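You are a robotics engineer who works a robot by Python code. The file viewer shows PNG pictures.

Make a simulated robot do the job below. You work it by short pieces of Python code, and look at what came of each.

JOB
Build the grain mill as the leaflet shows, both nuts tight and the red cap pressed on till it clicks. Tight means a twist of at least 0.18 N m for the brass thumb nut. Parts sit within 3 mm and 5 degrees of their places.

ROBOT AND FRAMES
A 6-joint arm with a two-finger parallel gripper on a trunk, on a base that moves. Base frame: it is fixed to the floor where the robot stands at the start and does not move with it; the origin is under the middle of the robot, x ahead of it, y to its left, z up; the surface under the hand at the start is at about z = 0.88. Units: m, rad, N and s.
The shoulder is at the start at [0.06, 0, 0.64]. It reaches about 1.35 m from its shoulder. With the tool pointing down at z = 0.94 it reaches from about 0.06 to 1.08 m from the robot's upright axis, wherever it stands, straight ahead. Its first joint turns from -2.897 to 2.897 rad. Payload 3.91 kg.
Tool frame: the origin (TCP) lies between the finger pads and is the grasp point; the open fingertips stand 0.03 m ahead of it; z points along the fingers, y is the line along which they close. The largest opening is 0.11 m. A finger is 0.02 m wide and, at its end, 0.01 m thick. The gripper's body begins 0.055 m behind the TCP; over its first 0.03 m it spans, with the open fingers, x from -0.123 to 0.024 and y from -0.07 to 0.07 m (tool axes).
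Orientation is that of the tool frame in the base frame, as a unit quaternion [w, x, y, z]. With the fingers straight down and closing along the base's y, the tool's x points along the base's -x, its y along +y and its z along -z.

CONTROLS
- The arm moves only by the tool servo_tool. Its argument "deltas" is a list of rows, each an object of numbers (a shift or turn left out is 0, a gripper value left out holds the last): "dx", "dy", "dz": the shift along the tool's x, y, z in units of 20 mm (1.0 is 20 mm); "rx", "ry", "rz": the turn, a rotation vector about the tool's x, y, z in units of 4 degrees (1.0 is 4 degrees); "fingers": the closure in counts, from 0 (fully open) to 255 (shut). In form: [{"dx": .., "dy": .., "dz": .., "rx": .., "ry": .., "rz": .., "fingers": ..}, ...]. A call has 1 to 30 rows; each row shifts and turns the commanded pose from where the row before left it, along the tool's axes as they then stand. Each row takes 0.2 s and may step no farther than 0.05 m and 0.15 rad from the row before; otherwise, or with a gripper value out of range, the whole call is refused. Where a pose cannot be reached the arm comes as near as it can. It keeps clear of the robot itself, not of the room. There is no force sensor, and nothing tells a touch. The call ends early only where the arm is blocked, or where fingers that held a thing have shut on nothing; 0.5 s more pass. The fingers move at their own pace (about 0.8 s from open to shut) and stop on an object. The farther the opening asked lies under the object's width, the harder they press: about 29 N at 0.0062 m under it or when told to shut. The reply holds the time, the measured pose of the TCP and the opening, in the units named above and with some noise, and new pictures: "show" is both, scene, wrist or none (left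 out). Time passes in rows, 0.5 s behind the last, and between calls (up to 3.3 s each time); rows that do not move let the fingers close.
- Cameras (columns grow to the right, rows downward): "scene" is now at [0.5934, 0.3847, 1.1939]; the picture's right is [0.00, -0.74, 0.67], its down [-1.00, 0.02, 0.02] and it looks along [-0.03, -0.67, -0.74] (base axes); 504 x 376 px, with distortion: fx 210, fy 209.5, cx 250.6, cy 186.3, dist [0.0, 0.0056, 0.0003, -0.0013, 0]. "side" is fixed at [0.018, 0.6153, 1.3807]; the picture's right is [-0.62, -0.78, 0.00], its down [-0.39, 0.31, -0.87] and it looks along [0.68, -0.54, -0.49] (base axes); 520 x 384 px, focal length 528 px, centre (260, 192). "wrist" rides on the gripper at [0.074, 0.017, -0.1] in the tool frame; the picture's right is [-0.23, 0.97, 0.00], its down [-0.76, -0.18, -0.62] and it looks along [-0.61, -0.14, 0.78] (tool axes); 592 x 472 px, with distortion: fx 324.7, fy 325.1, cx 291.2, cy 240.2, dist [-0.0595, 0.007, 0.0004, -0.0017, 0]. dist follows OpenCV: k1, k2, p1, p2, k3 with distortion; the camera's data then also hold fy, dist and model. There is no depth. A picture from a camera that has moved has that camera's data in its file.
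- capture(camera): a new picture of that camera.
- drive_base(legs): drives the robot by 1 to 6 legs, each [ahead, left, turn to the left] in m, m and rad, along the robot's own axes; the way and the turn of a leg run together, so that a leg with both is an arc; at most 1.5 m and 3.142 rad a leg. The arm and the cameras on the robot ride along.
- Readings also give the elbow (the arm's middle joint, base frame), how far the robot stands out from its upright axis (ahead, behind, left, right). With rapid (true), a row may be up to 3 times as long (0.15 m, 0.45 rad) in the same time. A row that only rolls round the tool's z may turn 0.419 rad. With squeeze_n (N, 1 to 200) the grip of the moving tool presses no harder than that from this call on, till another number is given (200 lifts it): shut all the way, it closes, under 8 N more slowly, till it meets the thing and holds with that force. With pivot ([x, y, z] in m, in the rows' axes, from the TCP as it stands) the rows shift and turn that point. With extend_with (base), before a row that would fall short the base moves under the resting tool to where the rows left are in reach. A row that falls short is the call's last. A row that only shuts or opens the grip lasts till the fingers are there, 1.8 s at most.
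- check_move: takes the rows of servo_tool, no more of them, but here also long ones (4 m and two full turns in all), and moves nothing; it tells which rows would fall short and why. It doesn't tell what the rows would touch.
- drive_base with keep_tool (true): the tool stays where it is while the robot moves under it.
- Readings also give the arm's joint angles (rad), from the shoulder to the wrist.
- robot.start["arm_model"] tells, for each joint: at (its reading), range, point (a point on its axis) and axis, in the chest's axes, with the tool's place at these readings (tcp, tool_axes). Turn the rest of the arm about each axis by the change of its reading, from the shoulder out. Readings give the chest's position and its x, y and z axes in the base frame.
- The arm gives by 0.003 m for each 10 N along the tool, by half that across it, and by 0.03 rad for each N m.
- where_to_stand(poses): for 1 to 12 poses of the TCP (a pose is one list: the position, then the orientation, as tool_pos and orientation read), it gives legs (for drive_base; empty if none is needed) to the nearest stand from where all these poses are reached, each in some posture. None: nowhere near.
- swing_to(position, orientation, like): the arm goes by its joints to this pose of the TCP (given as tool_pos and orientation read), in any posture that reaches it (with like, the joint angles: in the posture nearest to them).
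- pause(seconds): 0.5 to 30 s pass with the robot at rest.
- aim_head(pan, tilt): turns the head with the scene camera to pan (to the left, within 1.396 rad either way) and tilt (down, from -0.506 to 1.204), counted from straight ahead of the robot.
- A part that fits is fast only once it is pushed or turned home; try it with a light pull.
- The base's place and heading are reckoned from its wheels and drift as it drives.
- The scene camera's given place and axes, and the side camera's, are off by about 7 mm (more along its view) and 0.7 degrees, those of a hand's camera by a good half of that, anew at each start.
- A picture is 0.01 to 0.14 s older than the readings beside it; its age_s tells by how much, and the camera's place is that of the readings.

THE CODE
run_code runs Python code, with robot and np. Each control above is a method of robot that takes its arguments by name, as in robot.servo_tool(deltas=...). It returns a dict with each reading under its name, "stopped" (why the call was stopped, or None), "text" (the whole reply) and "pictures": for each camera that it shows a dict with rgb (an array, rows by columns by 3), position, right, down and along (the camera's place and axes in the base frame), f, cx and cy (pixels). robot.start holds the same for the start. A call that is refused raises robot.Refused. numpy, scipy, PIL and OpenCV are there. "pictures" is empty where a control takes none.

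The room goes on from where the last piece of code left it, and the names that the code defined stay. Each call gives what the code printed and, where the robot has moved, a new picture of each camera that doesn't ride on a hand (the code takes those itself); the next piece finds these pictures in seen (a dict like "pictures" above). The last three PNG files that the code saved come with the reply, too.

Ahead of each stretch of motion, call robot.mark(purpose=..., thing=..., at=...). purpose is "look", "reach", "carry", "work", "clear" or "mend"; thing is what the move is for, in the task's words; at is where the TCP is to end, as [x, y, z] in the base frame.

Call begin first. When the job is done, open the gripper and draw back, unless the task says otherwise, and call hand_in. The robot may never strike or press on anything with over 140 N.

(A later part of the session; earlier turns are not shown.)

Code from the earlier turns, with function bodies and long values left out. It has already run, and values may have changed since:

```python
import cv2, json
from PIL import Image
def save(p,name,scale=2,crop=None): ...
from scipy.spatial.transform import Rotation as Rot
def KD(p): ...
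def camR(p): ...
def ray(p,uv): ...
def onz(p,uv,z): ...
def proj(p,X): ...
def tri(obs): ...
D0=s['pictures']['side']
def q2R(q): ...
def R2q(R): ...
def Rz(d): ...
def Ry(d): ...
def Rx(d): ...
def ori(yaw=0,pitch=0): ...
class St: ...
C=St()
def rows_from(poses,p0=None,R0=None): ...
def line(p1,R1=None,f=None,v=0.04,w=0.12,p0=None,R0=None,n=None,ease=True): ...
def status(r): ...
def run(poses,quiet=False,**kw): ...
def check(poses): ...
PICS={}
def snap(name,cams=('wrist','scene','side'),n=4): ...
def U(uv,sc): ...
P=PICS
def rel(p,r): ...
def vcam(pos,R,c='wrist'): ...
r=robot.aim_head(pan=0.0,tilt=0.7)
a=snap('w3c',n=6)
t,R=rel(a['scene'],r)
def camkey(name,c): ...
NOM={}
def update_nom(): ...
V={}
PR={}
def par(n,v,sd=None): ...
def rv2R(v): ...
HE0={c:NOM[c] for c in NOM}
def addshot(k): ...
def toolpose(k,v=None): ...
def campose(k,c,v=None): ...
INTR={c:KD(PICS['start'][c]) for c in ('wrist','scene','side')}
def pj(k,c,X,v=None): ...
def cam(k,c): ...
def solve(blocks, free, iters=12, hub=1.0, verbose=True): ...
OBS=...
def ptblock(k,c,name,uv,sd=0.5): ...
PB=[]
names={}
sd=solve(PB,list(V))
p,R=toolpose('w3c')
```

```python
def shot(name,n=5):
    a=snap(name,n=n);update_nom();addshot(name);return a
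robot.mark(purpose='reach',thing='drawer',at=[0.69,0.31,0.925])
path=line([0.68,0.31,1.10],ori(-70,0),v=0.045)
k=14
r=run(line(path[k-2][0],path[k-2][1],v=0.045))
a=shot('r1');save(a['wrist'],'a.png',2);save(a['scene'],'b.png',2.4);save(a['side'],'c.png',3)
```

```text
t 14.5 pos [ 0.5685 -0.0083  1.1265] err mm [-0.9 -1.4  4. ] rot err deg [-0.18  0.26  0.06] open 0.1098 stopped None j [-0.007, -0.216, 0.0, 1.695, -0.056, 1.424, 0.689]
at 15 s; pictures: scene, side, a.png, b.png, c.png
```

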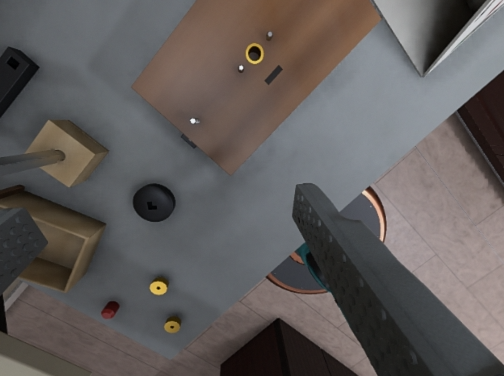

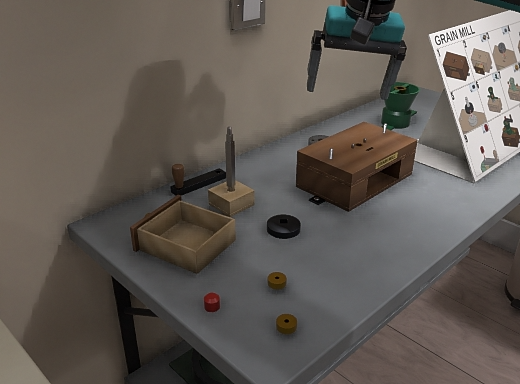

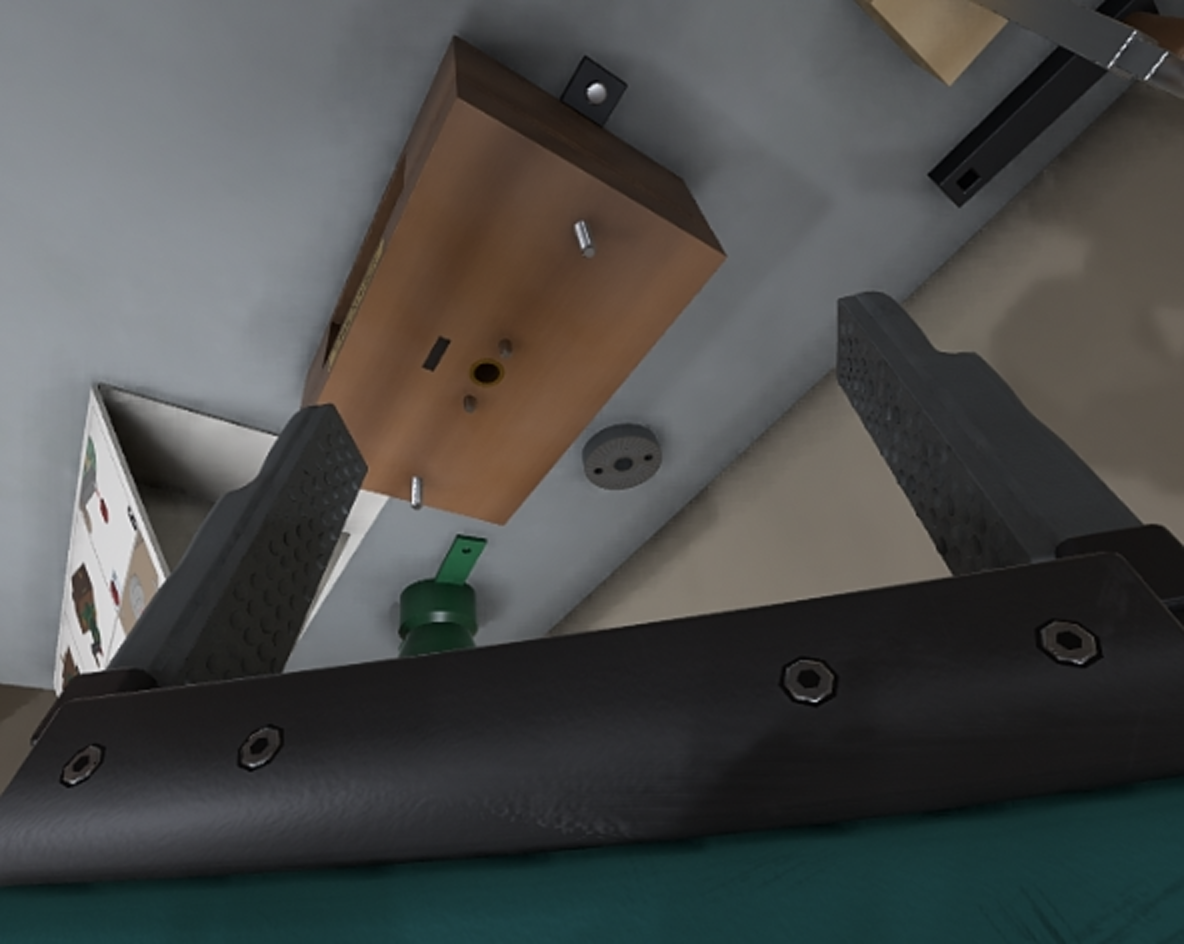

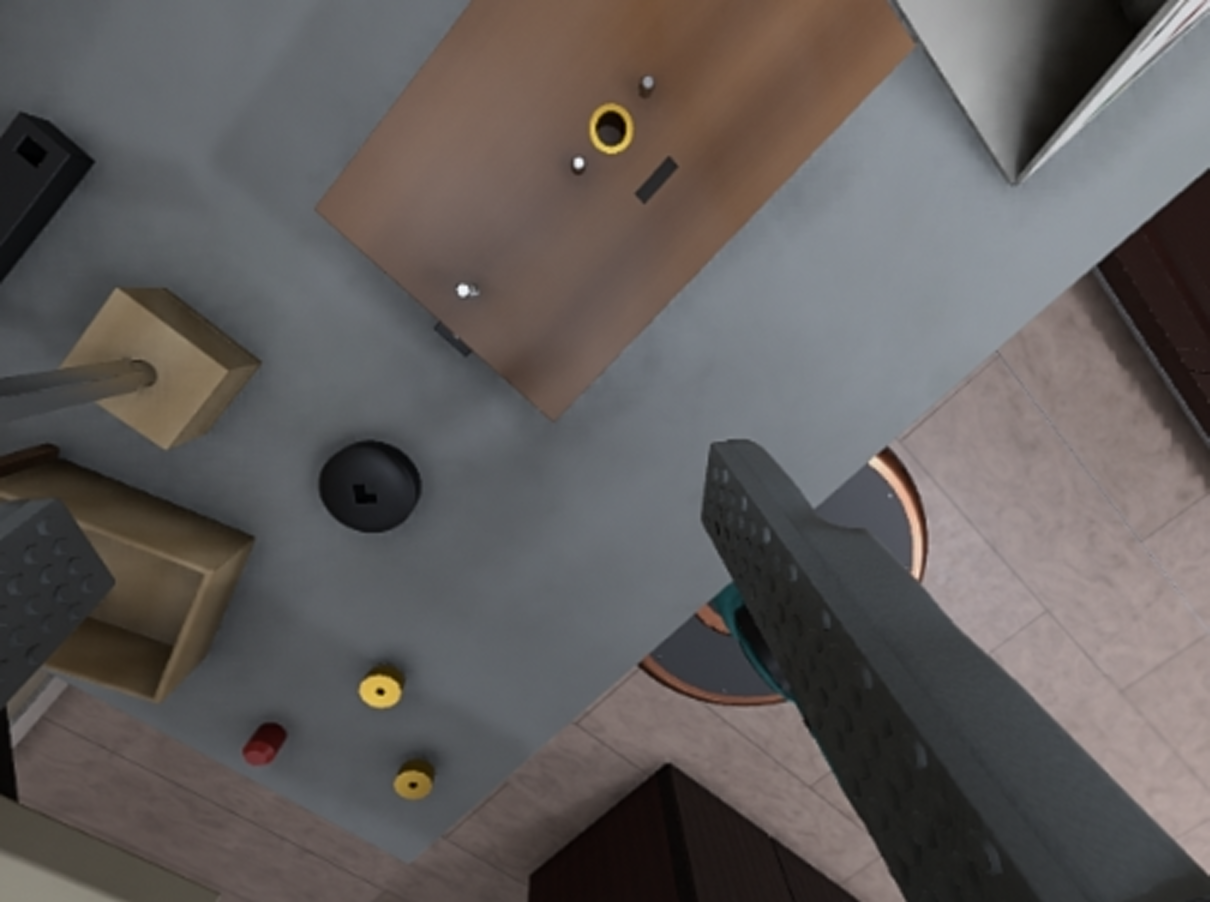

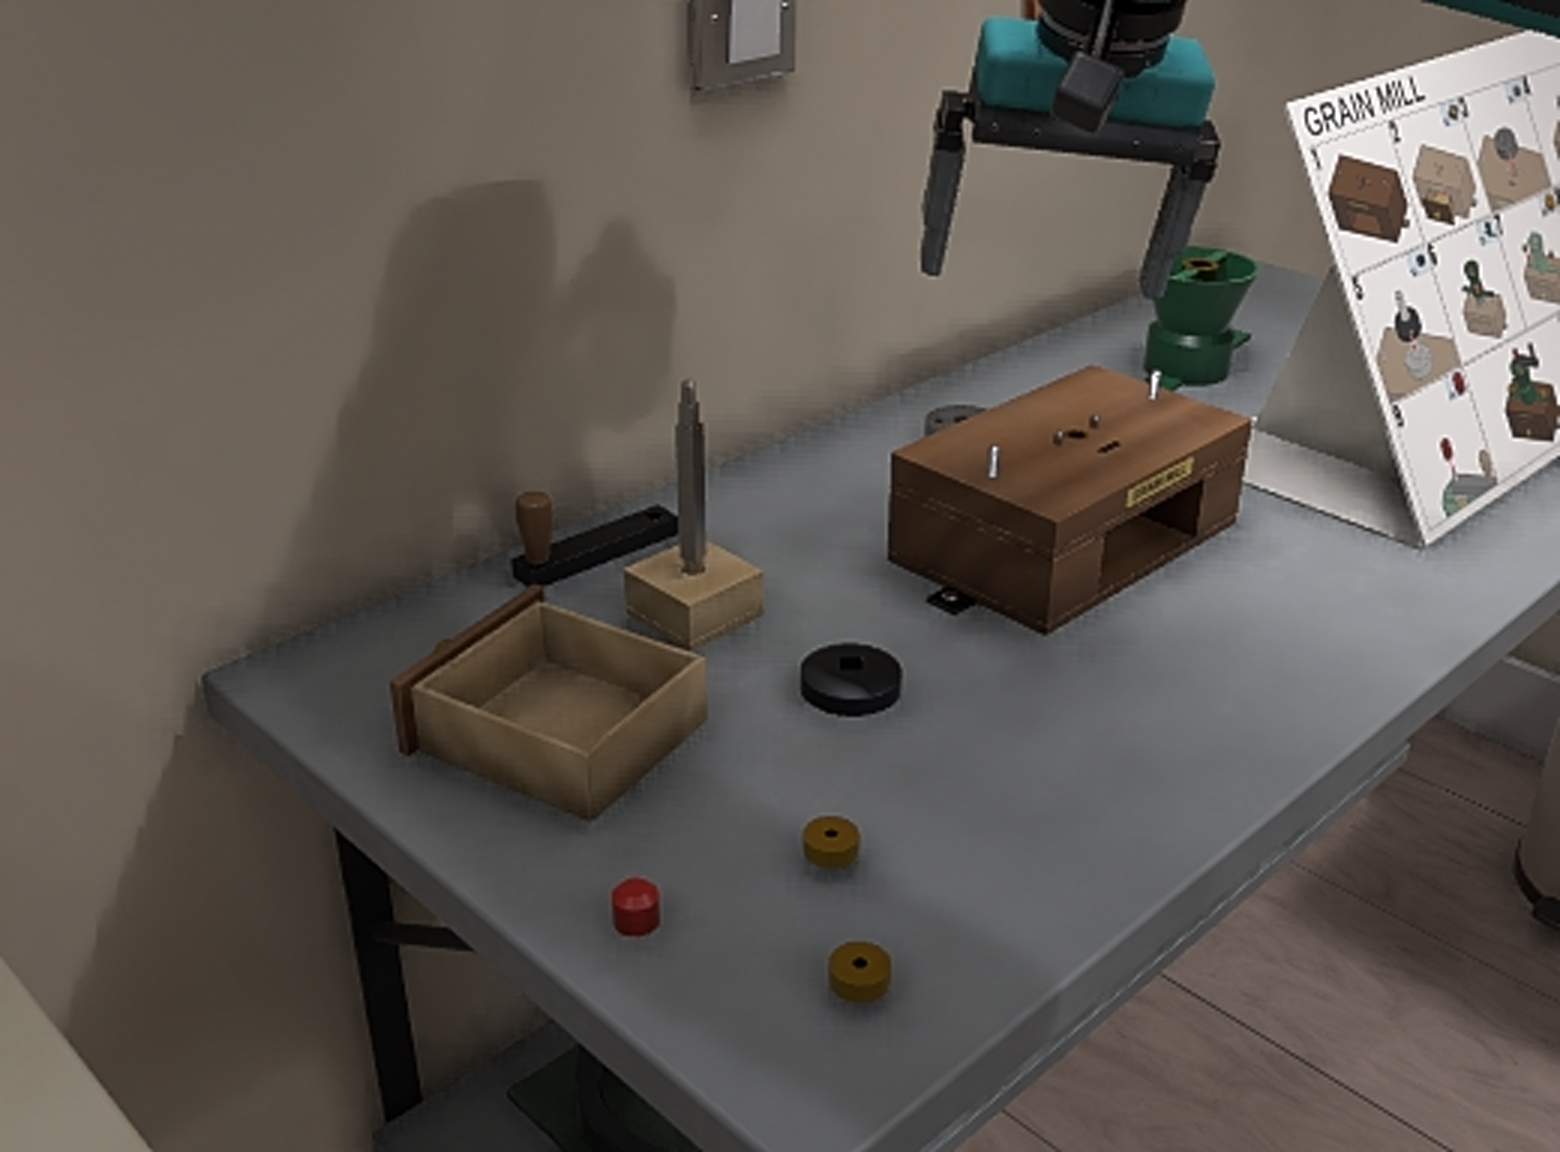

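```python
print(r['head pan, tilt'],rel(a['scene'],r))
def F(w): return float(np.clip(255*(1-w/0.11),0,255))
r=run(line([0.68,0.31,1.06],ori(-70,0),f=F(0.03),v=0.045))
a=shot('r2');save(a['wrist'],'a.png',2);save(a['scene'],'b.png',2.4);save(a['side'],'c.png',3)
print(r['head pan, tilt'],rel(a['scene'],r),r['stands out'])
```

```text
[-0.178, 0.538] (array([-0.0559, -0.0163, -0.0336]), array([[-0.    ,  0.859 ,  0.512 ],
       [-0.9845,  0.0899, -0.1509],
       [-0.1756, -0.504 ,  0.8457]]))
t 16.9 pos [0.6791 0.31   1.0609] err mm [-0.9  0.   0.9] rot err deg [-0.03  0.16 -0.05] open 0.0301 stopped None j [-0.466, 0.162, 0.0, 1.396, 0.0, 1.58, 1.688]
[-0.178, 0.538] (array([-0.0559, -0.0169, -0.0349]), array([[ 0.0002,  0.8592,  0.5116],
       [-0.9845,  0.09  , -0.1506],
       [-0.1755, -0.5036,  0.8459]])) [0.742, 0.305, 0.41, 0.305]
at 17 s; pictures: scene, side, a.png, b.png, c.png
```

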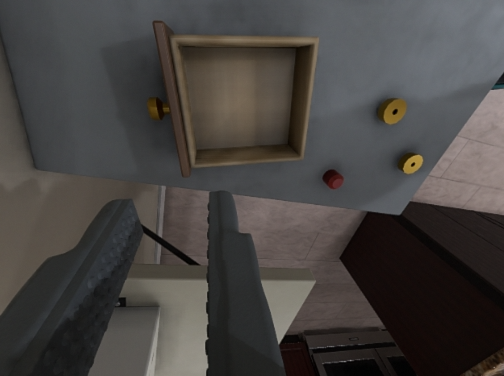

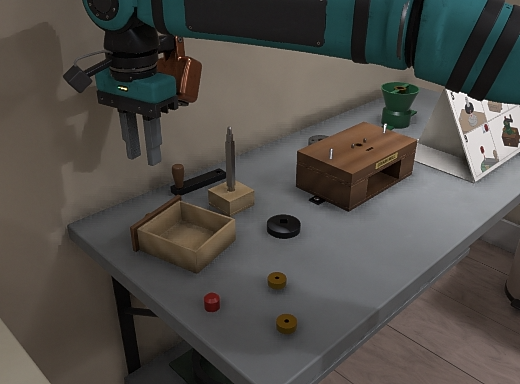

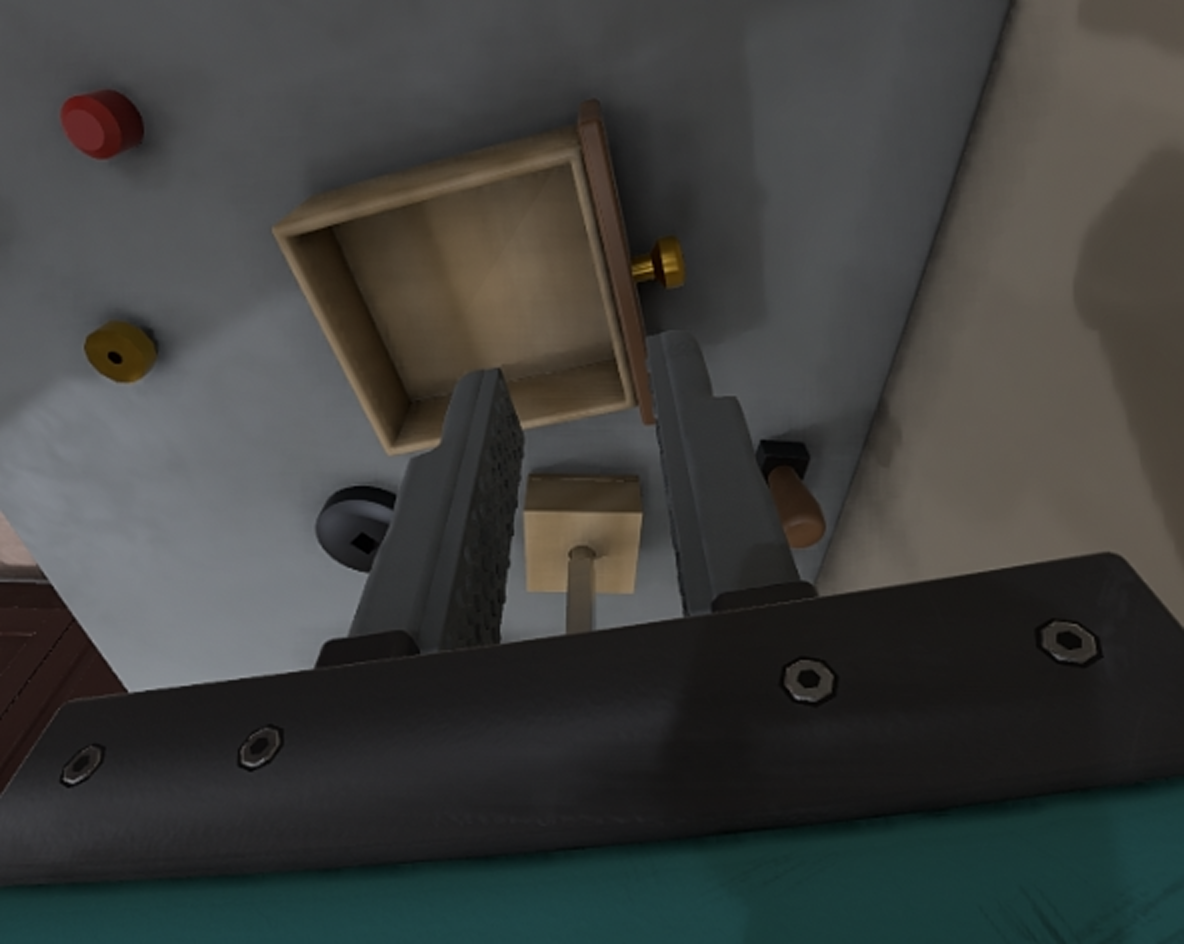

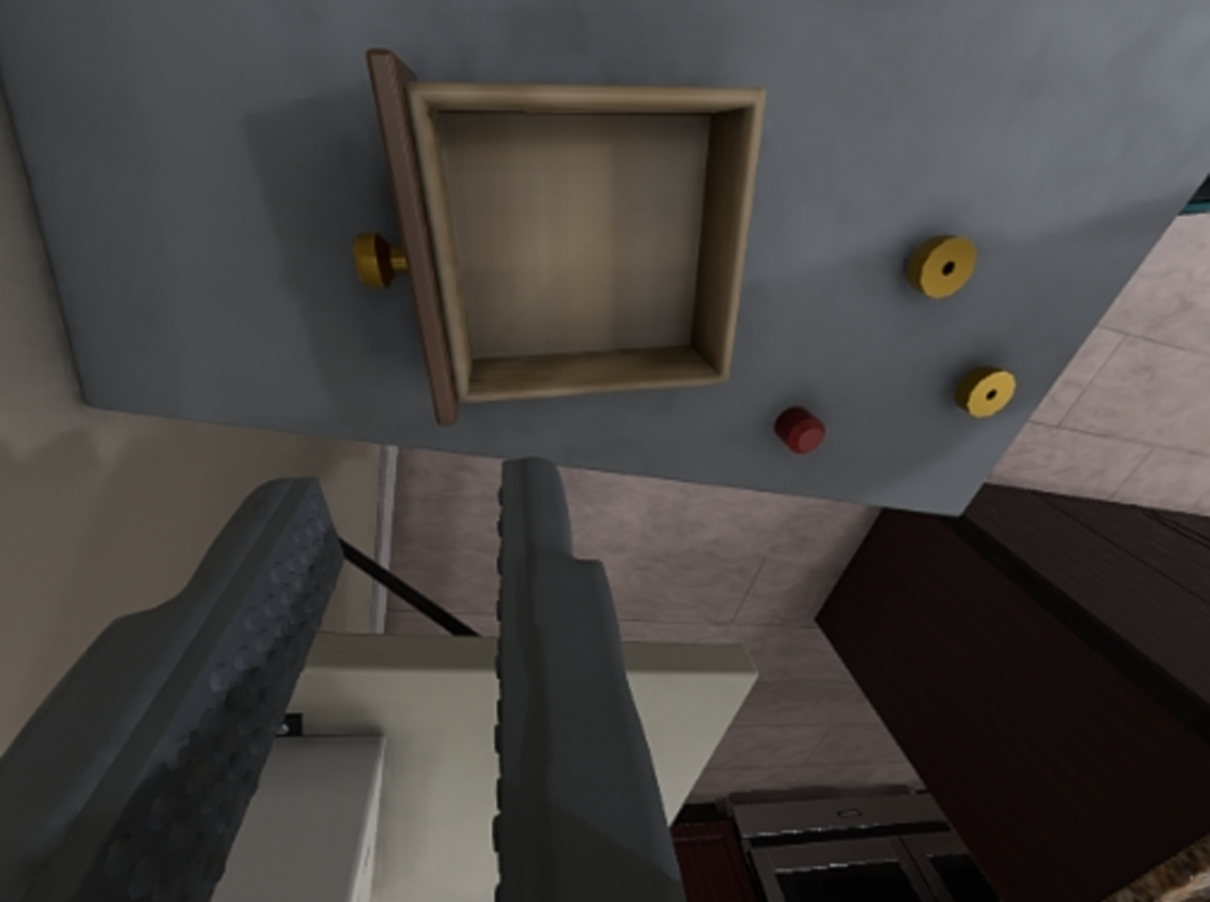

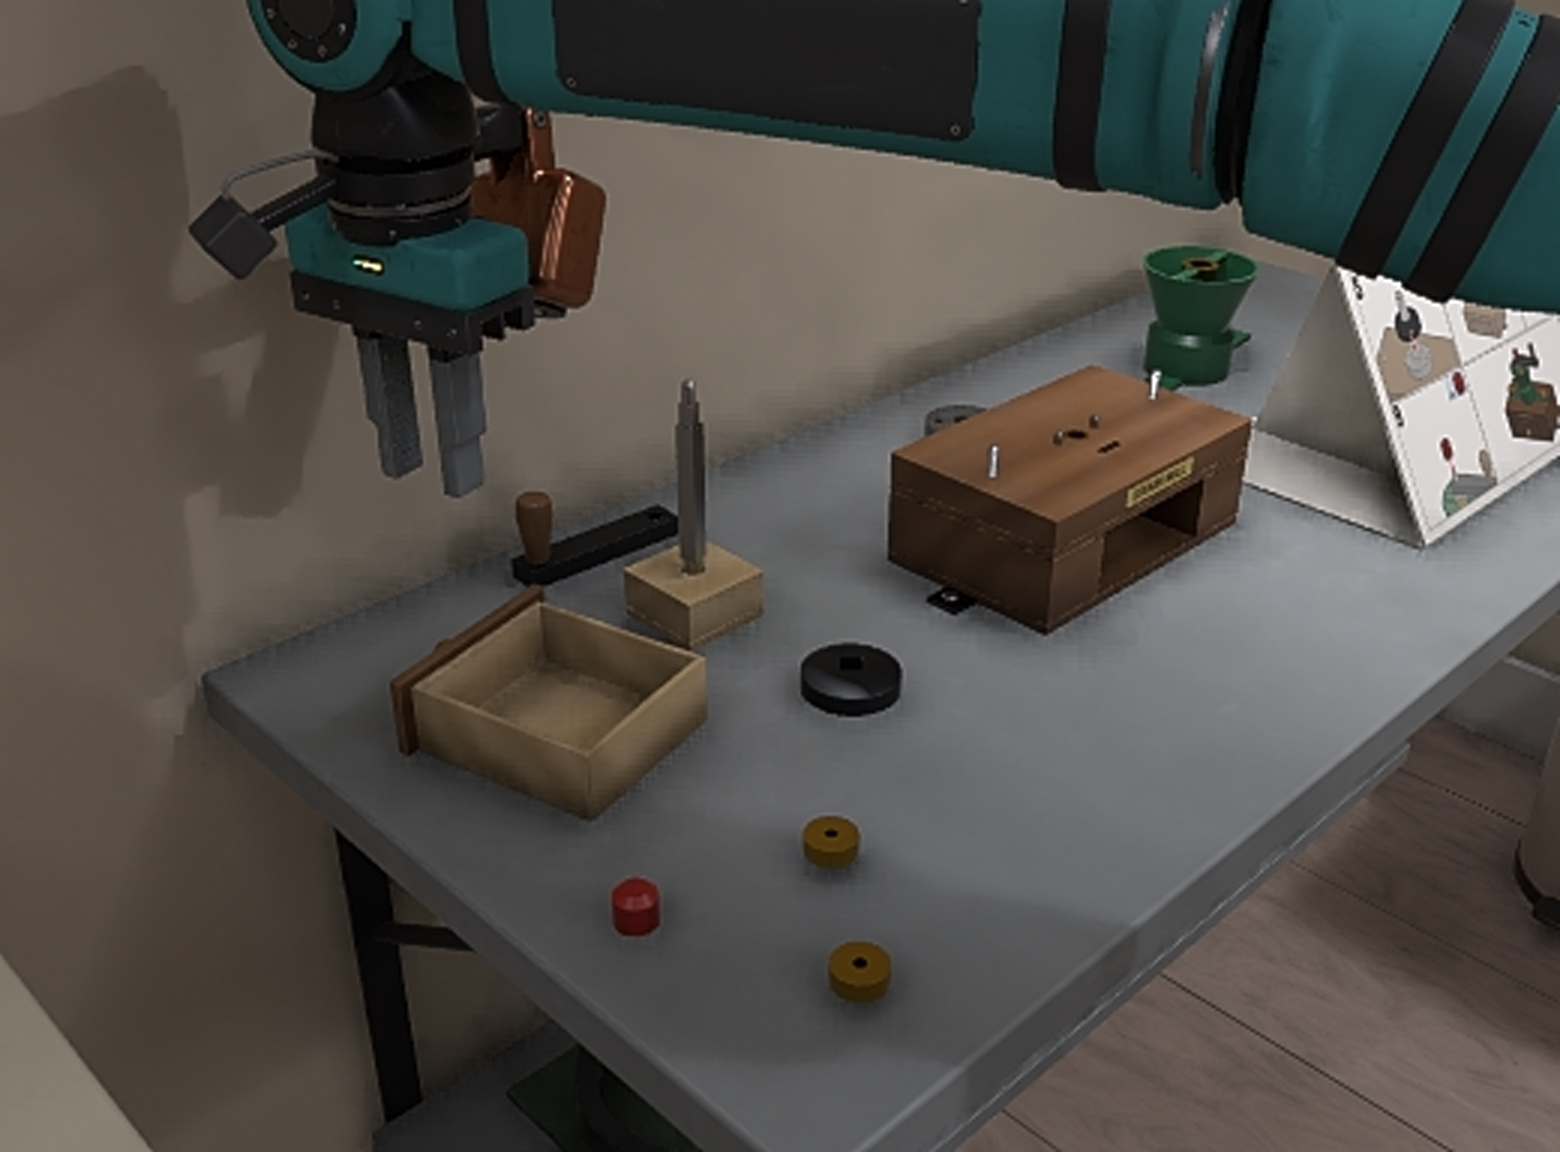

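```python
PIV=np.array([-0.108,0,-0.125])
def campose(k,c,v=None):
    v=v or V;ck=camkey(k,c);t,Q=HE0[ck];d=v['c_'+ck];t=t+d[:3];Q=rv2R(d[3:])@Q
    if c=='side': return t,Q
    if c=='scene' and 'h_'+k in v:
        H=rv2R(np.r_[v['h_'+k],0]);t=PIV+H@(t-PIV);Q=H@Q
    p,R=toolpose(k,v);return p+R@t,R@Q
def addshot(k):
    if 's_'+k not in V: par('s_'+k,np.zeros(6),[0.0004]*3+[0.0008]*3)
    if 'h_'+k not in V: par('h_'+k,np.zeros(2),0.002)
for k in PICS: addshot(k)
def cdeps(k,c): return ['c_side'] if c=='side' else ['s_'+k,'c_'+camkey(k,c)]+(['h_'+k] if c=='scene' else [])
def ptblock(k,c,name,uv,sd=0.5):
    f=lambda v:((pj(k,c,v['p_'+name],v)[0]-uv)/sd); f.tag=(k,c,name)
    return (f,['p_'+name]+cdeps(k,c))
OBS.update({
('r1','wrist',2):dict(FL=(458,97),FLb=(455,36),BL=(725,257),BLb=(681,177),BR=(503,525),hole=(486,372),grey=(623,464),crankh=(968,180),lBL=(93,383)),
('r1','scene',2.4):dict(FL=(555,421),BL=(316,209),FR=(916,45),hole=(611,128),lBL=(1015,184),black=(364,494),nutA=(380,691),nutB=(413,785),crankh=(31,151),d2=(254,538),d1=(158,701),cap=(257,755)),
('r2','wrist',2):dict(nutA=(114,357),cap=(84,129),d1=(273,229),d2=(390,455)),
('r2','scene',2.4):dict(nutA=(948,268),nutB=(991,395),cap=(810,438),d1=(729,381),d2=(766,90)),
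})
OBS.pop(('w3','scene',3));OBS[('w3c','scene',3)].pop('lBR')
PB=[ptblock(k,c,n_,U(uv,sc)) for (k,c,sc),o in OBS.items() for n_,uv in o.items()]
sd=solve(PB,list(V))
for n_ in V: print(n_,V[n_],sd[n_] if n_[0]=='c' else '')
print([(f.tag,np.round(f(V)*.5,1)) for f,d in PB if np.abs(f(V)).max()>2])
def T2W(k,X,v=None):
    p,R=toolpose(k,v);return np.atleast_2d(X)@R.T+p
def overlay(k,c,polys,name,sc=3,crop=None,gain=1.0,ret=False):
    im=np.clip(255*(PICS[k][c]['rgb']/255)**(1/gain),0,255).astype(np.uint8);x0=y0=0
    if crop is not None:
        x0,y0,x1,y1=[int(round(q)) for q in crop];im=cv2.copyMakeBorder(im,300,300,300,300,cv2.BORDER_CONSTANT)[y0+300:y1+300,x0+300:x1+300]
    im=np.ascontiguousarray(cv2.resize(im,None,fx=sc,fy=sc,interpolation=cv2.INTER_CUBIC))
    t,Q=campose(k,c)
    for i,pl in enumerate(polys):
        col=(0,255,255)
        if isinstance(pl,tuple): pl,col=pl
        pl=np.atleast_2d(pl)
        if len(pl)>1: pl=np.vstack([np.linspace(pl[j],pl[j+1],5 if len(pl)<12 else 2) for j in range(len(pl)-1)])
        if (((pl-t)@Q)[:,2]<0.01).any(): continue
        uv=((pj(k,c,pl)-[x0,y0]+.5)*sc-.5)
        if np.abs(uv).max()>2e4: continue
        if len(pl)==1: cv2.circle(im,tuple((uv[0]*16).astype(int).tolist()),32,col,1,cv2.LINE_AA,4)
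        else: cv2.polylines(im,[(uv*16).astype(np.int32)],False,col,1,cv2.LINE_AA,4)
    if ret: return im
    Image.fromarray(im).save(name)
def fingers(k):
    w=PICS[k]['read']['opening']/2
    return [T2W(k,[(.01,y,-.04),(.01,y,.03),(-.01,y,.03),(-.01,y,-.04)]) for y in(-w,w)]
def tile(ims,name,cols=2):
    h=max(i.shape[0] for i in ims);w=max(i.shape[1] for i in ims);rows=(len(ims)+cols-1)//cols
    o=np.zeros((h*rows,w*cols,3),np.uint8)
    for n,i in enumerate(ims): o[n//cols*h:n//cols*h+i.shape[0],n%cols*w:n%cols*w+i.shape[1]]=i
    Image.fromarray(o).save(name)
tile([overlay('r2','wrist',fingers('r2'),0,4,(190,150,390,330),1.5,1),overlay('r2','scene',fingers('r2'),0,4,(60,170,260,350),1.5,1),overlay('r1','wrist',fingers('r1'),0,2,(100,100,500,400),1.5,1),overlay('r1','scene',fingers('r1'),0,2,(0,100,400,376),1.5,1)],'a.png')
```

```text
n 234 rms 2.85 med 0.35
c_wrist [ 0.0003  0.      0.0053  0.0031 -0.0014 -0.0017] [0.0011 0.0007 0.0027 0.0017 0.0031 0.0019]
c_scene0 [ 0.0075  0.0087 -0.0141 -0.0039 -0.0036 -0.0112] [0.0012 0.0008 0.0028 0.0022 0.0036 0.0021]
c_scene1 [-0.002  -0.0031 -0.0168 -0.0092 -0.0058 -0.0051] [0.001  0.0008 0.0028 0.0024 0.0036 0.0021]
c_side [-0.0057  0.0007  0.0004  0.0005  0.0017  0.0067] [0.0027 0.0017 0.0039 0.0024 0.0038 0.0024]
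s_start [ 0.0003  0.0001  0.0001 -0.0001 -0.0003  0.    ] 
s_w1 [-0.0004 -0.0001 -0.0001 -0.0001  0.0003  0.0001] 
s_w2 [ 0.     -0.0001  0.0002  0.0001  0.     -0.0004] 
s_w3 [0. 0. 0. 0. 0. 0.] 
s_w3b [0. 0. 0. 0. 0. 0.] 
s_w3c [ 0.      0.      0.      0.0001 -0.     -0.    ] 
p_FL [ 0.5482 -0.0103  0.9556] 
p_BL [0.6759 0.0026 0.9563] 
p_BR [ 0.6968 -0.2056  0.9567] 
p_FR [ 0.5688 -0.2176  0.957 ] 
p_FLb [ 0.5485 -0.0106  0.8796] 
p_BLb [0.6754 0.0025 0.8801] 
p_hole [ 0.6225 -0.1081  0.9566] 
p_nutA [0.4708 0.2227 0.8937] 
p_nutB [0.3955 0.2697 0.8938] 
p_cap [0.4919 0.3222 0.8971] 
p_black [0.5782 0.1178 0.8953] 
p_shaft [0.6972 0.1404 1.0325] 
p_crankh [0.7995 0.1004 0.8927] 
p_lBL [ 0.4676 -0.2836  0.8827] 
p_lTR [ 0.653  -0.6799  1.1456] 
p_grey [ 0.7849 -0.1711  0.8924] 
p_d1 [0.5669 0.2992 0.9197] 
p_d2 [0.6029 0.2011 0.9188] 
p_hop [ 0.766  -0.4079  0.9697] 
p_FRb [ 0.5692 -0.2187  0.8793] 
p_lTL [ 0.6168 -0.2693  1.1436] 
p_lBR [ 0.5265 -0.7297  0.8057] 
s_r1 [ 0.0001  0.0001 -0.0002  0.     -0.      0.0005] 
s_r2 [-0.     -0.      0.     -0.      0.     -0.0001] 
h_start [0.0005 0.0007] 
h_w1 [0.0004 0.0002] 
h_w2 [-0.0009 -0.0009] 
h_w3 [0. 0.] 
h_w3b [0. 0.] 
h_w3c [-0.0005 -0.0006] 
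h_r1 [-0.0007  0.0008] 
h_r2 [ 0.001  -0.0003] 
[(('start', 'scene', 'cap'), array([0.2, 1.1])), (('start', 'side', 'BL'), array([ 0.2, -1.1])), (('start', 'side', 'lTL'), array([-1.1,  0.2])), (('start', 'wrist', 'cap'), array([-0.3,  1.1])), (('w1', 'wrist', 'BR'), array([-1.2, -0.2])), (('w1', 'wrist', 'shaft'), array([0.1, 1.5])), (('w1', 'wrist', 'd1'), array([-0.9, -1. ])), (('w1', 'scene', 'lTL'), array([0. , 1.3])), (('r1', 'scene', 'd2'), array([-16.7,  12.9]))]
at 17 s; pictures: a.png
```

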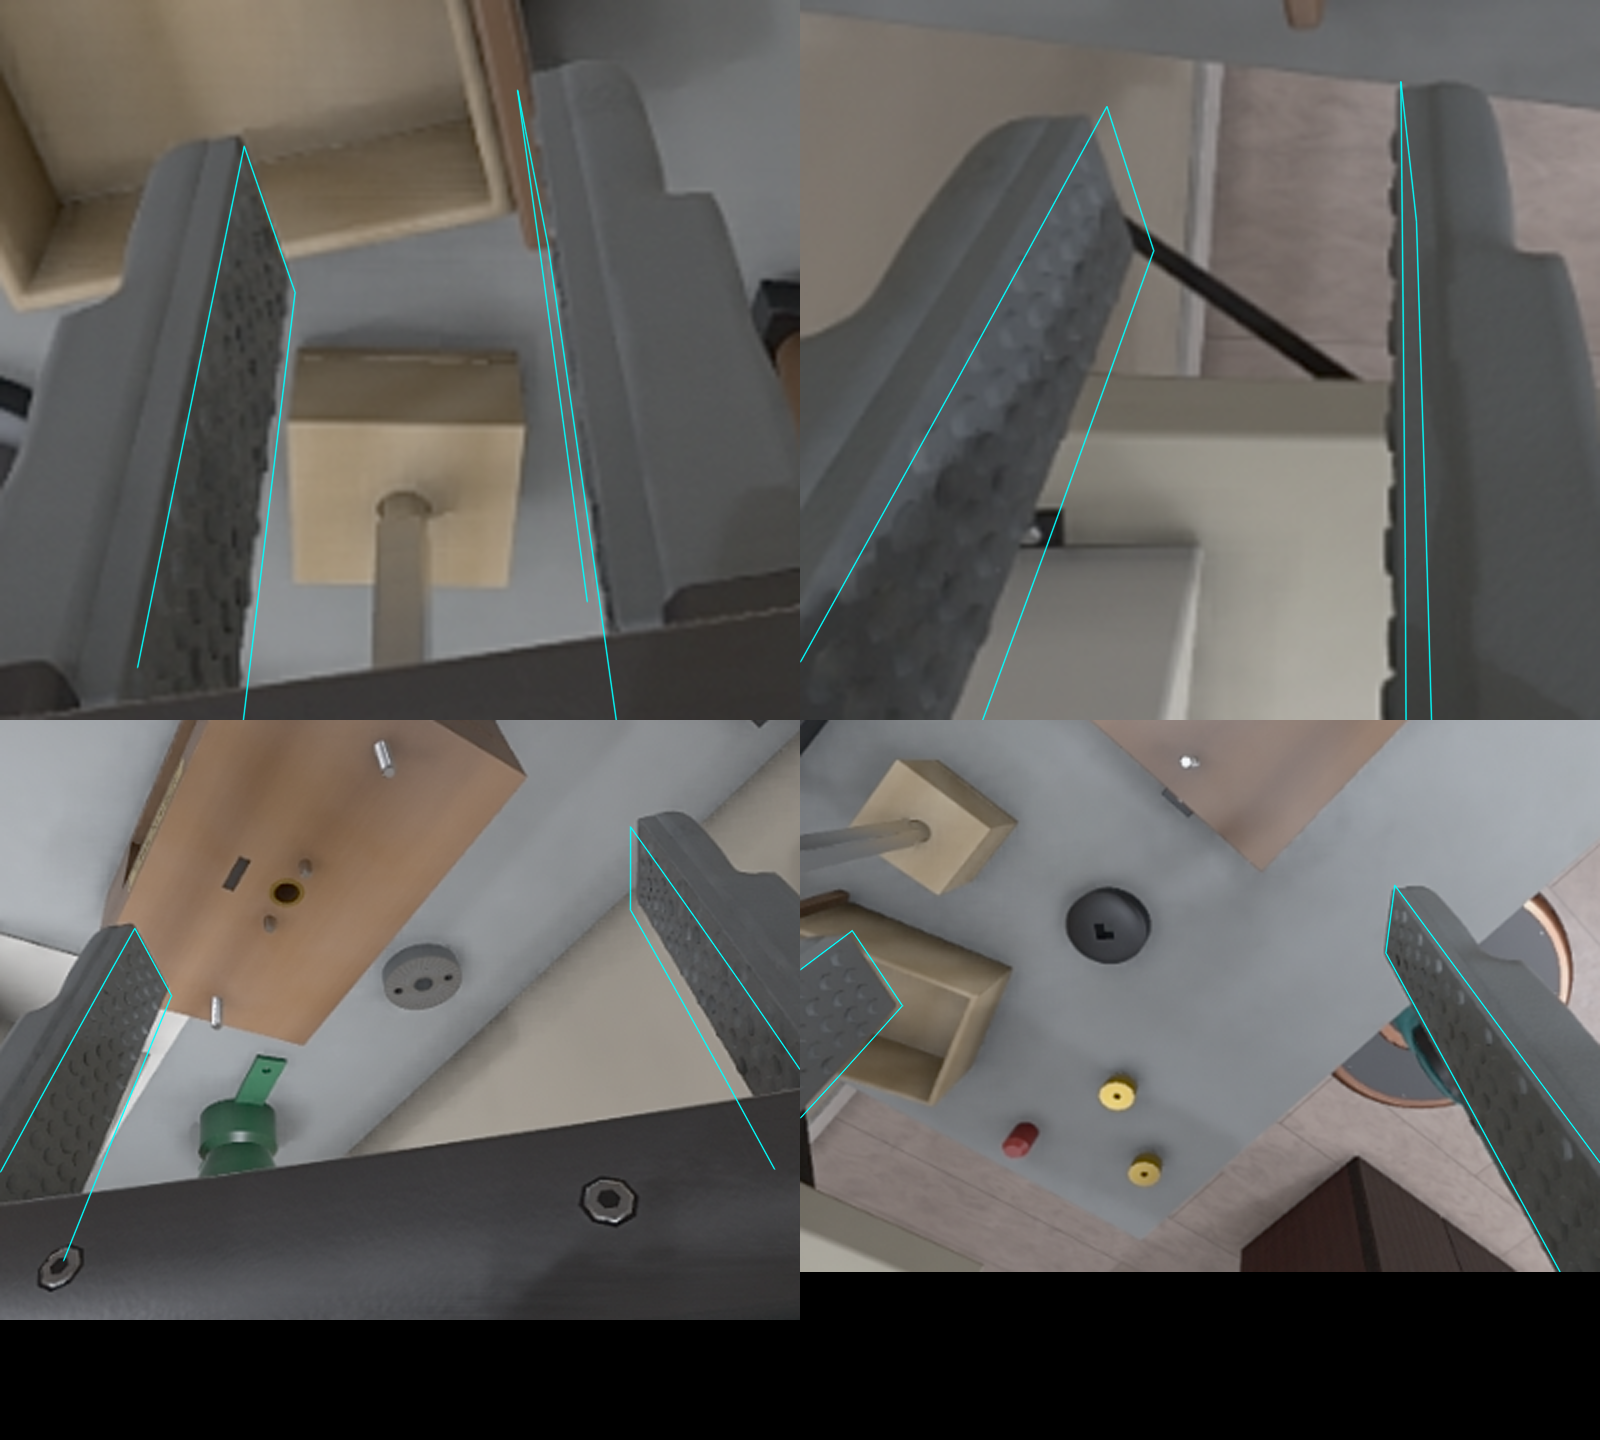

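```python
par('fing',[0.01,0.0003,0.03],[0.0005,0.0005,0.0004])
def fblock(k,c,sx,sy,uv,sd=0.5):
    w=PICS[k]['read']['opening']/2
    f=lambda v:(pj(k,c,T2W(k,[sx*v['fing'][0],sy*(w+v['fing'][1]),v['fing'][2]],v),v)[0]-uv)/sd; f.tag=(k,c,sx,sy)
    return (f,['fing']+cdeps(k,c))
FB=[fblock('r2','wrist',1,-1,U((239,135),4)+[190,150]),fblock('r2','wrist',-1,-1,U((290,286),4)+[190,150]),fblock('r2','wrist',1,1,U((534,75),4)+[190,150]),
fblock('r2','scene',-1,1,U((287,115),4)+[60,170]),fblock('r2','scene',1,1,U((333,257),4)+[60,170]),fblock('r2','scene',-1,-1,U((598,86),4)+[60,170]),
fblock('r1','wrist',1,-1,U((415,505),2.5)),fblock('r1','wrist',-1,-1,U((460,587),2.5)),fblock('r1','wrist',1,1,U((1047,375),2.5)),fblock('r1','wrist',-1,1,U((1047,473),2.5)),
fblock('r1','scene',-1,1,U((61,500),2.4)),fblock('r1','scene',1,1,U((115,582),2.4)),fblock('r1','scene',-1,-1,U((711,445),2.4)),fblock('r1','scene',1,-1,U((701,522),2.4))]
PB=[b for b in PB if b[0].tag!=('r1','scene','d2')]
sd=solve(PB+FB,list(V))
for n_ in ['fing','c_wrist','c_scene0','c_scene1','c_side','p_hole','p_FLb']: print(n_,V[n_],sd[n_])
print([np.round(f(V)*.5,1).tolist() for f,d in FB])
# ---- edge fitting ----
def hits(o,X,boxes,eps=0.0008):
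    d=X-o;L=np.linalg.norm(d,axis=1);d=d/L[:,None];out=np.zeros(len(X),bool)
    for c,R,lo,hi in boxes:
        oo=R.T@(o-c);dd=d@R;dd=np.where(np.abs(dd)<1e-9,1e-9,dd)
        t1=(np.array(lo)+2e-5-oo)/dd;t2=(np.array(hi)-2e-5-oo)/dd
        tn=np.minimum(t1,t2).max(1);tf=np.maximum(t1,t2).min(1)
        out|=(tn<tf)&(tn>0)&(tn<L-eps)
    return out
def gripboxes(k,m=0.0012):
    p,R=toolpose(k);w=PICS[k]['read']['opening']/2
    B=[(p,R,(-.026,-.072,-.12),(.026,.072,-.053))]
    for sg in(1,-1):
        for th,z0,z1 in((.0105,-.06,.03),(.016,-.06,.008)):
            ys=sorted([sg*(w-m),sg*(w+th+m)]);B.append((p,R,(-.01-m,ys[0],z0),(.01+m,ys[1],z1+m)))
    return B
def eblock(k,c,fn,deps,occ=(),rng=3.0,thr=3.0,sd=0.5,wt=0.3,mask=None,feat=None):
    # fn(v,campos)->(X,T) points and tangents
    o,Q=campose(k,c);X,T=fn(V,o);uv=pj(k,c,X);t=pj(k,c,X+1e-4*T)-uv;tl=np.linalg.norm(t,axis=1);t/=tl[:,None]+1e-12;nr=np.c_[-t[:,1],t[:,0]]
    im=PICS[k][c]['rgb'];h,w=im.shape[:2];Y=(X-o)@Q
    if feat: im=feat(im)
    ok=(Y[:,2]>0.02)&(np.abs(Y[:,:2]).max(1)<1.3*Y[:,2])&(uv[:,0]>4)&(uv[:,0]<w-5)&(uv[:,1]>4)&(uv[:,1]<h-5)&~hits(o,X,list(occ)+gripboxes(k))
    if mask is not None: ok&=mask(X,uv,o)
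    ss=np.arange(-rng-.75,rng+.76,0.125);prof=0
    for dt in(-1,0,1):
        q=uv[:,None,:]+ss[None,:,None]*nr[:,None,:]+dt*t[:,None,:]
        q=np.clip(q,-5,700).astype(np.float32);pr=cv2.remap(cv2.GaussianBlur(im.astype(np.float32),(0,0),0.6),q[...,0],q[...,1],cv2.INTER_CUBIC)
        prof=prof+pr.reshape(len(uv),len(ss),-1)/3
    g=np.linalg.norm(prof[:,8:]-prof[:,:-8],axis=2);sc=ss[4:-4]
    i=(g*np.exp(-0.5*(sc/(1.5*rng))**2)*np.c_[np.zeros(len(g)),(g[:,1:-1]>=g[:,:-2])&(g[:,1:-1]>=g[:,2:]),np.zeros(len(g))]).argmax(1)
    gm=g[np.arange(len(g)),i];ok&=(gm>thr)&(i>0)&(i<len(sc)-1)
    tg=(uv+sc[i][:,None]*nr)[ok];nr=nr[ok]
    def f(v):
        o=campose(k,c,v)[0]
        return ((pj(k,c,fn(v,o)[0][ok],v)-tg)*nr).sum(1)/sd if ok.any() else np.zeros(0)
    f.w=wt;f.tag=(k,c);f.tg=tg
    return (f,list(deps)+cdeps(k,c))
def segs(L):
    X=[];T=[]
    for a,b,n in L:
        a=np.array(a,float);b=np.array(b,float);u=((np.arange(n)+.5)/n*.9+.05)[:,None];X.append(a+u*(b-a));T.append(np.tile((b-a)/np.linalg.norm(b-a),(n,1)))
    return np.vstack(X),np.vstack(T)
def loop(P_,n): return [(P_[i],P_[(i+1)%len(P_)],n[i%len(n)]) for i in range(len(P_))]
def circ(c,r,n=16):
    a=(np.arange(n)+.3)*2*np.pi/n;return np.array(c)+r*np.c_[np.cos(a),np.sin(a),0*a],np.c_[-np.sin(a),np.cos(a),0*a]
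def cyl(c,r,z0,z1,o,n=4,r1=None):
    d=np.array(o[:2])-c[:2];D=np.linalg.norm(d);a0=np.arctan2(d[1],d[0]);L=[]
    r1=r if r1 is None else r1; re=r+(r1-r)*(o[2]-z0)/(z1-z0)
    for sg in(1,-1):
        a=a0+sg*np.arccos(np.clip(re/D,-1,1));e=np.array([np.cos(a),np.sin(a)]);L.append((np.r_[c[:2]+r*e,z0],np.r_[c[:2]+r1*e,z1],n))
    return segs(L)
def cat(*l): return np.vstack([a for a,b in l]),np.vstack([b for a,b in l])
def rz(a): return np.array([[np.cos(a),-np.sin(a),0],[np.sin(a),np.cos(a),0],[0,0,1]])
def placed(local,pose):
    def fn(v,o):
        p,R=pose(v);X,T=local(v,R.T@(o-p));return X@R.T+p,T@R.T
    return fn
par('zt',0.88,0.005)
par('base',[0.6225,-0.1081,np.radians(5.7)]);par('baseD',[0.064,0.1045,0.077]);par('baseH',[0.0075,0.085,0.0025,0.0185,0.0027]);par('baseO',[0.053,0.006,0.049])
def tpose(n): return lambda v:(np.r_[v[n][:2],v['zt'][0]],rz(v[n][2]))
def base_l(v,o):
    a,b,h=v['baseD'];w,z0,z1=v['baseO'];rh,sy,sr,py,pr=v['baseH'];cs=[(-a,b),(a,b),(a,-b),(-a,-b)]
    L=loop([(x,y,h) for x,y in cs],[10,14])+loop([(x,y,0) for x,y in cs],[6,8])+[((x,y,0),(x,y,h),5) for x,y in cs]+loop([(-a,w,z0),(-a,w,z1),(-a,-w,z1),(-a,-w,z0)],[6,8])
    return cat(segs(L),circ((0,0,h),rh,16),cyl(np.array([0,sy]),sr,h+.003,h+.015,o),cyl(np.array([0,-sy]),sr,h+.003,h+.015,o))
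def basebox(): a,b,h=V['baseD'];return [(*tpose('base')(V),(-a,-b,0),(a,b,h))]
par('drawer',[0.585,0.250,np.radians(20)]);par('drawerD',[0.104,0.052,0.040,0.006,0.058,0.048])
def drawer_l(v,o):
    l,w,h,t,W,H=v['drawerD']
    return segs([((0,-w,h),(0,w,h),10),((0,w,h),(l,w,h),10),((0,-w,h),(l,-w,h),10),((0,-w,0),(0,w,0),8),((0,w,0),(l,w,0),8),((0,-w,0),(l,-w,0),8),((0,w,0),(0,w,h),4),((0,-w,0),(0,-w,h),4)]+loop([(l,W,H),(l+t,W,H),(l+t,-W,H),(l,-W,H)],[2,10]))
def drawerbox(pose):
    l,w,h,t,W,H=V['drawerD'];return [(*pose(V),(0,-w,0),(l,w,h)),(*pose(V),(l,-W,0),(l+t,W,H))]
VIEWS=[('start','side'),('start','scene'),('start','wrist'),('w1','wrist'),('w1','scene'),('w2','wrist'),('w2','scene'),('r1','wrist'),('r1','scene'),('r2','wrist'),('r2','scene')]
for rng in (4,2.5,1.5):
    BB=[eblock(k,c,placed(base_l,tpose('base')),['zt','base','baseD','baseH','baseO'],basebox(),rng) for k,c in VIEWS]
    DB=[eblock(k,c,placed(drawer_l,tpose('drawer')),['zt','drawer','drawerD'],drawerbox(tpose('drawer')),rng) for k,c in VIEWS]
    sd=solve(PB+FB+BB+DB,list(V),iters=5)
for n_ in ['fing','c_wrist','c_scene0','c_scene1','c_side','zt','base','baseD','baseH','baseO','drawer','drawerD']: print(n_,V[n_],sd[n_])
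def show(k,c,fns,sc=3,crop=None,gain=1.3,occ=()):
    o=campose(k,c)[0];X=np.vstack([f(V,o)[0] for f in fns]);X=X[~hits(o,X,list(occ)+gripboxes(k))]
    return overlay(k,c,list(X),0,sc,crop,gain,1)
fs=[placed(base_l,tpose('base')),placed(drawer_l,tpose('drawer'))];oc=basebox()+drawerbox(tpose('drawer'))
tile([show('w2','wrist',fs,3,(180,30,440,230),occ=oc),show('r2','wrist',fs,3,(110,40,370,240),occ=oc),show('start','side',fs,6,(290,115,420,215),occ=oc),show('r2','scene',fs,3,(110,0,370,200),occ=oc)],'a.png')
```

```text
n 260 rms 0.85 med 0.37
fing [0.0098 0.0011 0.03  ] [0.0001 0.0001 0.0004]
c_wrist [-0.001  -0.0007  0.0043  0.0028  0.0001 -0.001 ] [0.0004 0.0002 0.0005 0.0012 0.0022 0.001 ]
c_scene0 [ 0.0069  0.0077 -0.0149 -0.0045 -0.0032 -0.0108] [0.0009 0.0006 0.0008 0.0022 0.0032 0.0015]
c_scene1 [-0.0036 -0.0046 -0.0173 -0.0109 -0.0021 -0.004 ] [0.0003 0.0002 0.0005 0.0018 0.0024 0.0013]
c_side [-0.0043 -0.0003  0.0018  0.0011  0.0021  0.0059] [0.0023 0.0014 0.003  0.0023 0.0035 0.0018]
p_hole [ 0.6228 -0.1089  0.9574] [0.0005 0.0005 0.0008]
p_FLb [ 0.5487 -0.0113  0.8806] [0.0006 0.0005 0.0009]
[[0.0, 0.3], [-0.2, -1.6], [-0.4, 0.2], [0.1, 0.1], [0.5, -0.9], [0.2, 0.6], [0.3, -0.3], [0.2, 0.0], [0.2, -0.4], [-0.1, 1.2], [-2.4, -0.1], [-0.2, 1.5], [0.0, -0.4], [-0.0, -0.1]]
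n 1466 rms 1.96 med 0.49
n 1463 rms 1.54 med 0.44
n 1431 rms 0.94 med 0.37
fing [0.0098 0.001  0.03  ] [0.0001 0.0001 0.0004]
c_wrist [-0.0014 -0.0007  0.0043  0.0027  0.0026 -0.001 ] [0.0003 0.0002 0.0005 0.0008 0.0013 0.0009]
c_scene0 [ 0.006   0.007  -0.0155 -0.0064  0.001  -0.0112] [0.0008 0.0004 0.0007 0.0018 0.0026 0.0012]
c_scene1 [-0.0037 -0.0044 -0.0171 -0.0102 -0.0006 -0.0043] [0.0003 0.0002 0.0005 0.0016 0.0021 0.0011]
c_side [-0.0038  0.0002  0.0038  0.0022  0.0045  0.005 ] [0.0018 0.0012 0.0022 0.0015 0.0025 0.0016]
zt [0.8792] [0.0006]
base [ 0.6226 -0.1088  0.0999] [0.0004 0.0003 0.0013]
baseD [0.0648 0.1049 0.0776] [0.0001 0.0002 0.0003]
baseH [0.0061 0.0853 0.0016 0.0185 0.0027] [0.0001 0.0002 0.0001 1.     1.    ]
baseO [0.0544 0.0002 0.052 ] [0.0003 0.0006 0.0005]
drawer [0.5873 0.2508 0.3531] [0.0003 0.0003 0.0022]
drawerD [0.1056 0.0524 0.0418 0.0019 0.057  0.0467] [0.0003 0.0001 0.0004 0.0003 0.0003 0.0005]
at 17 s; pictures: a.png
```

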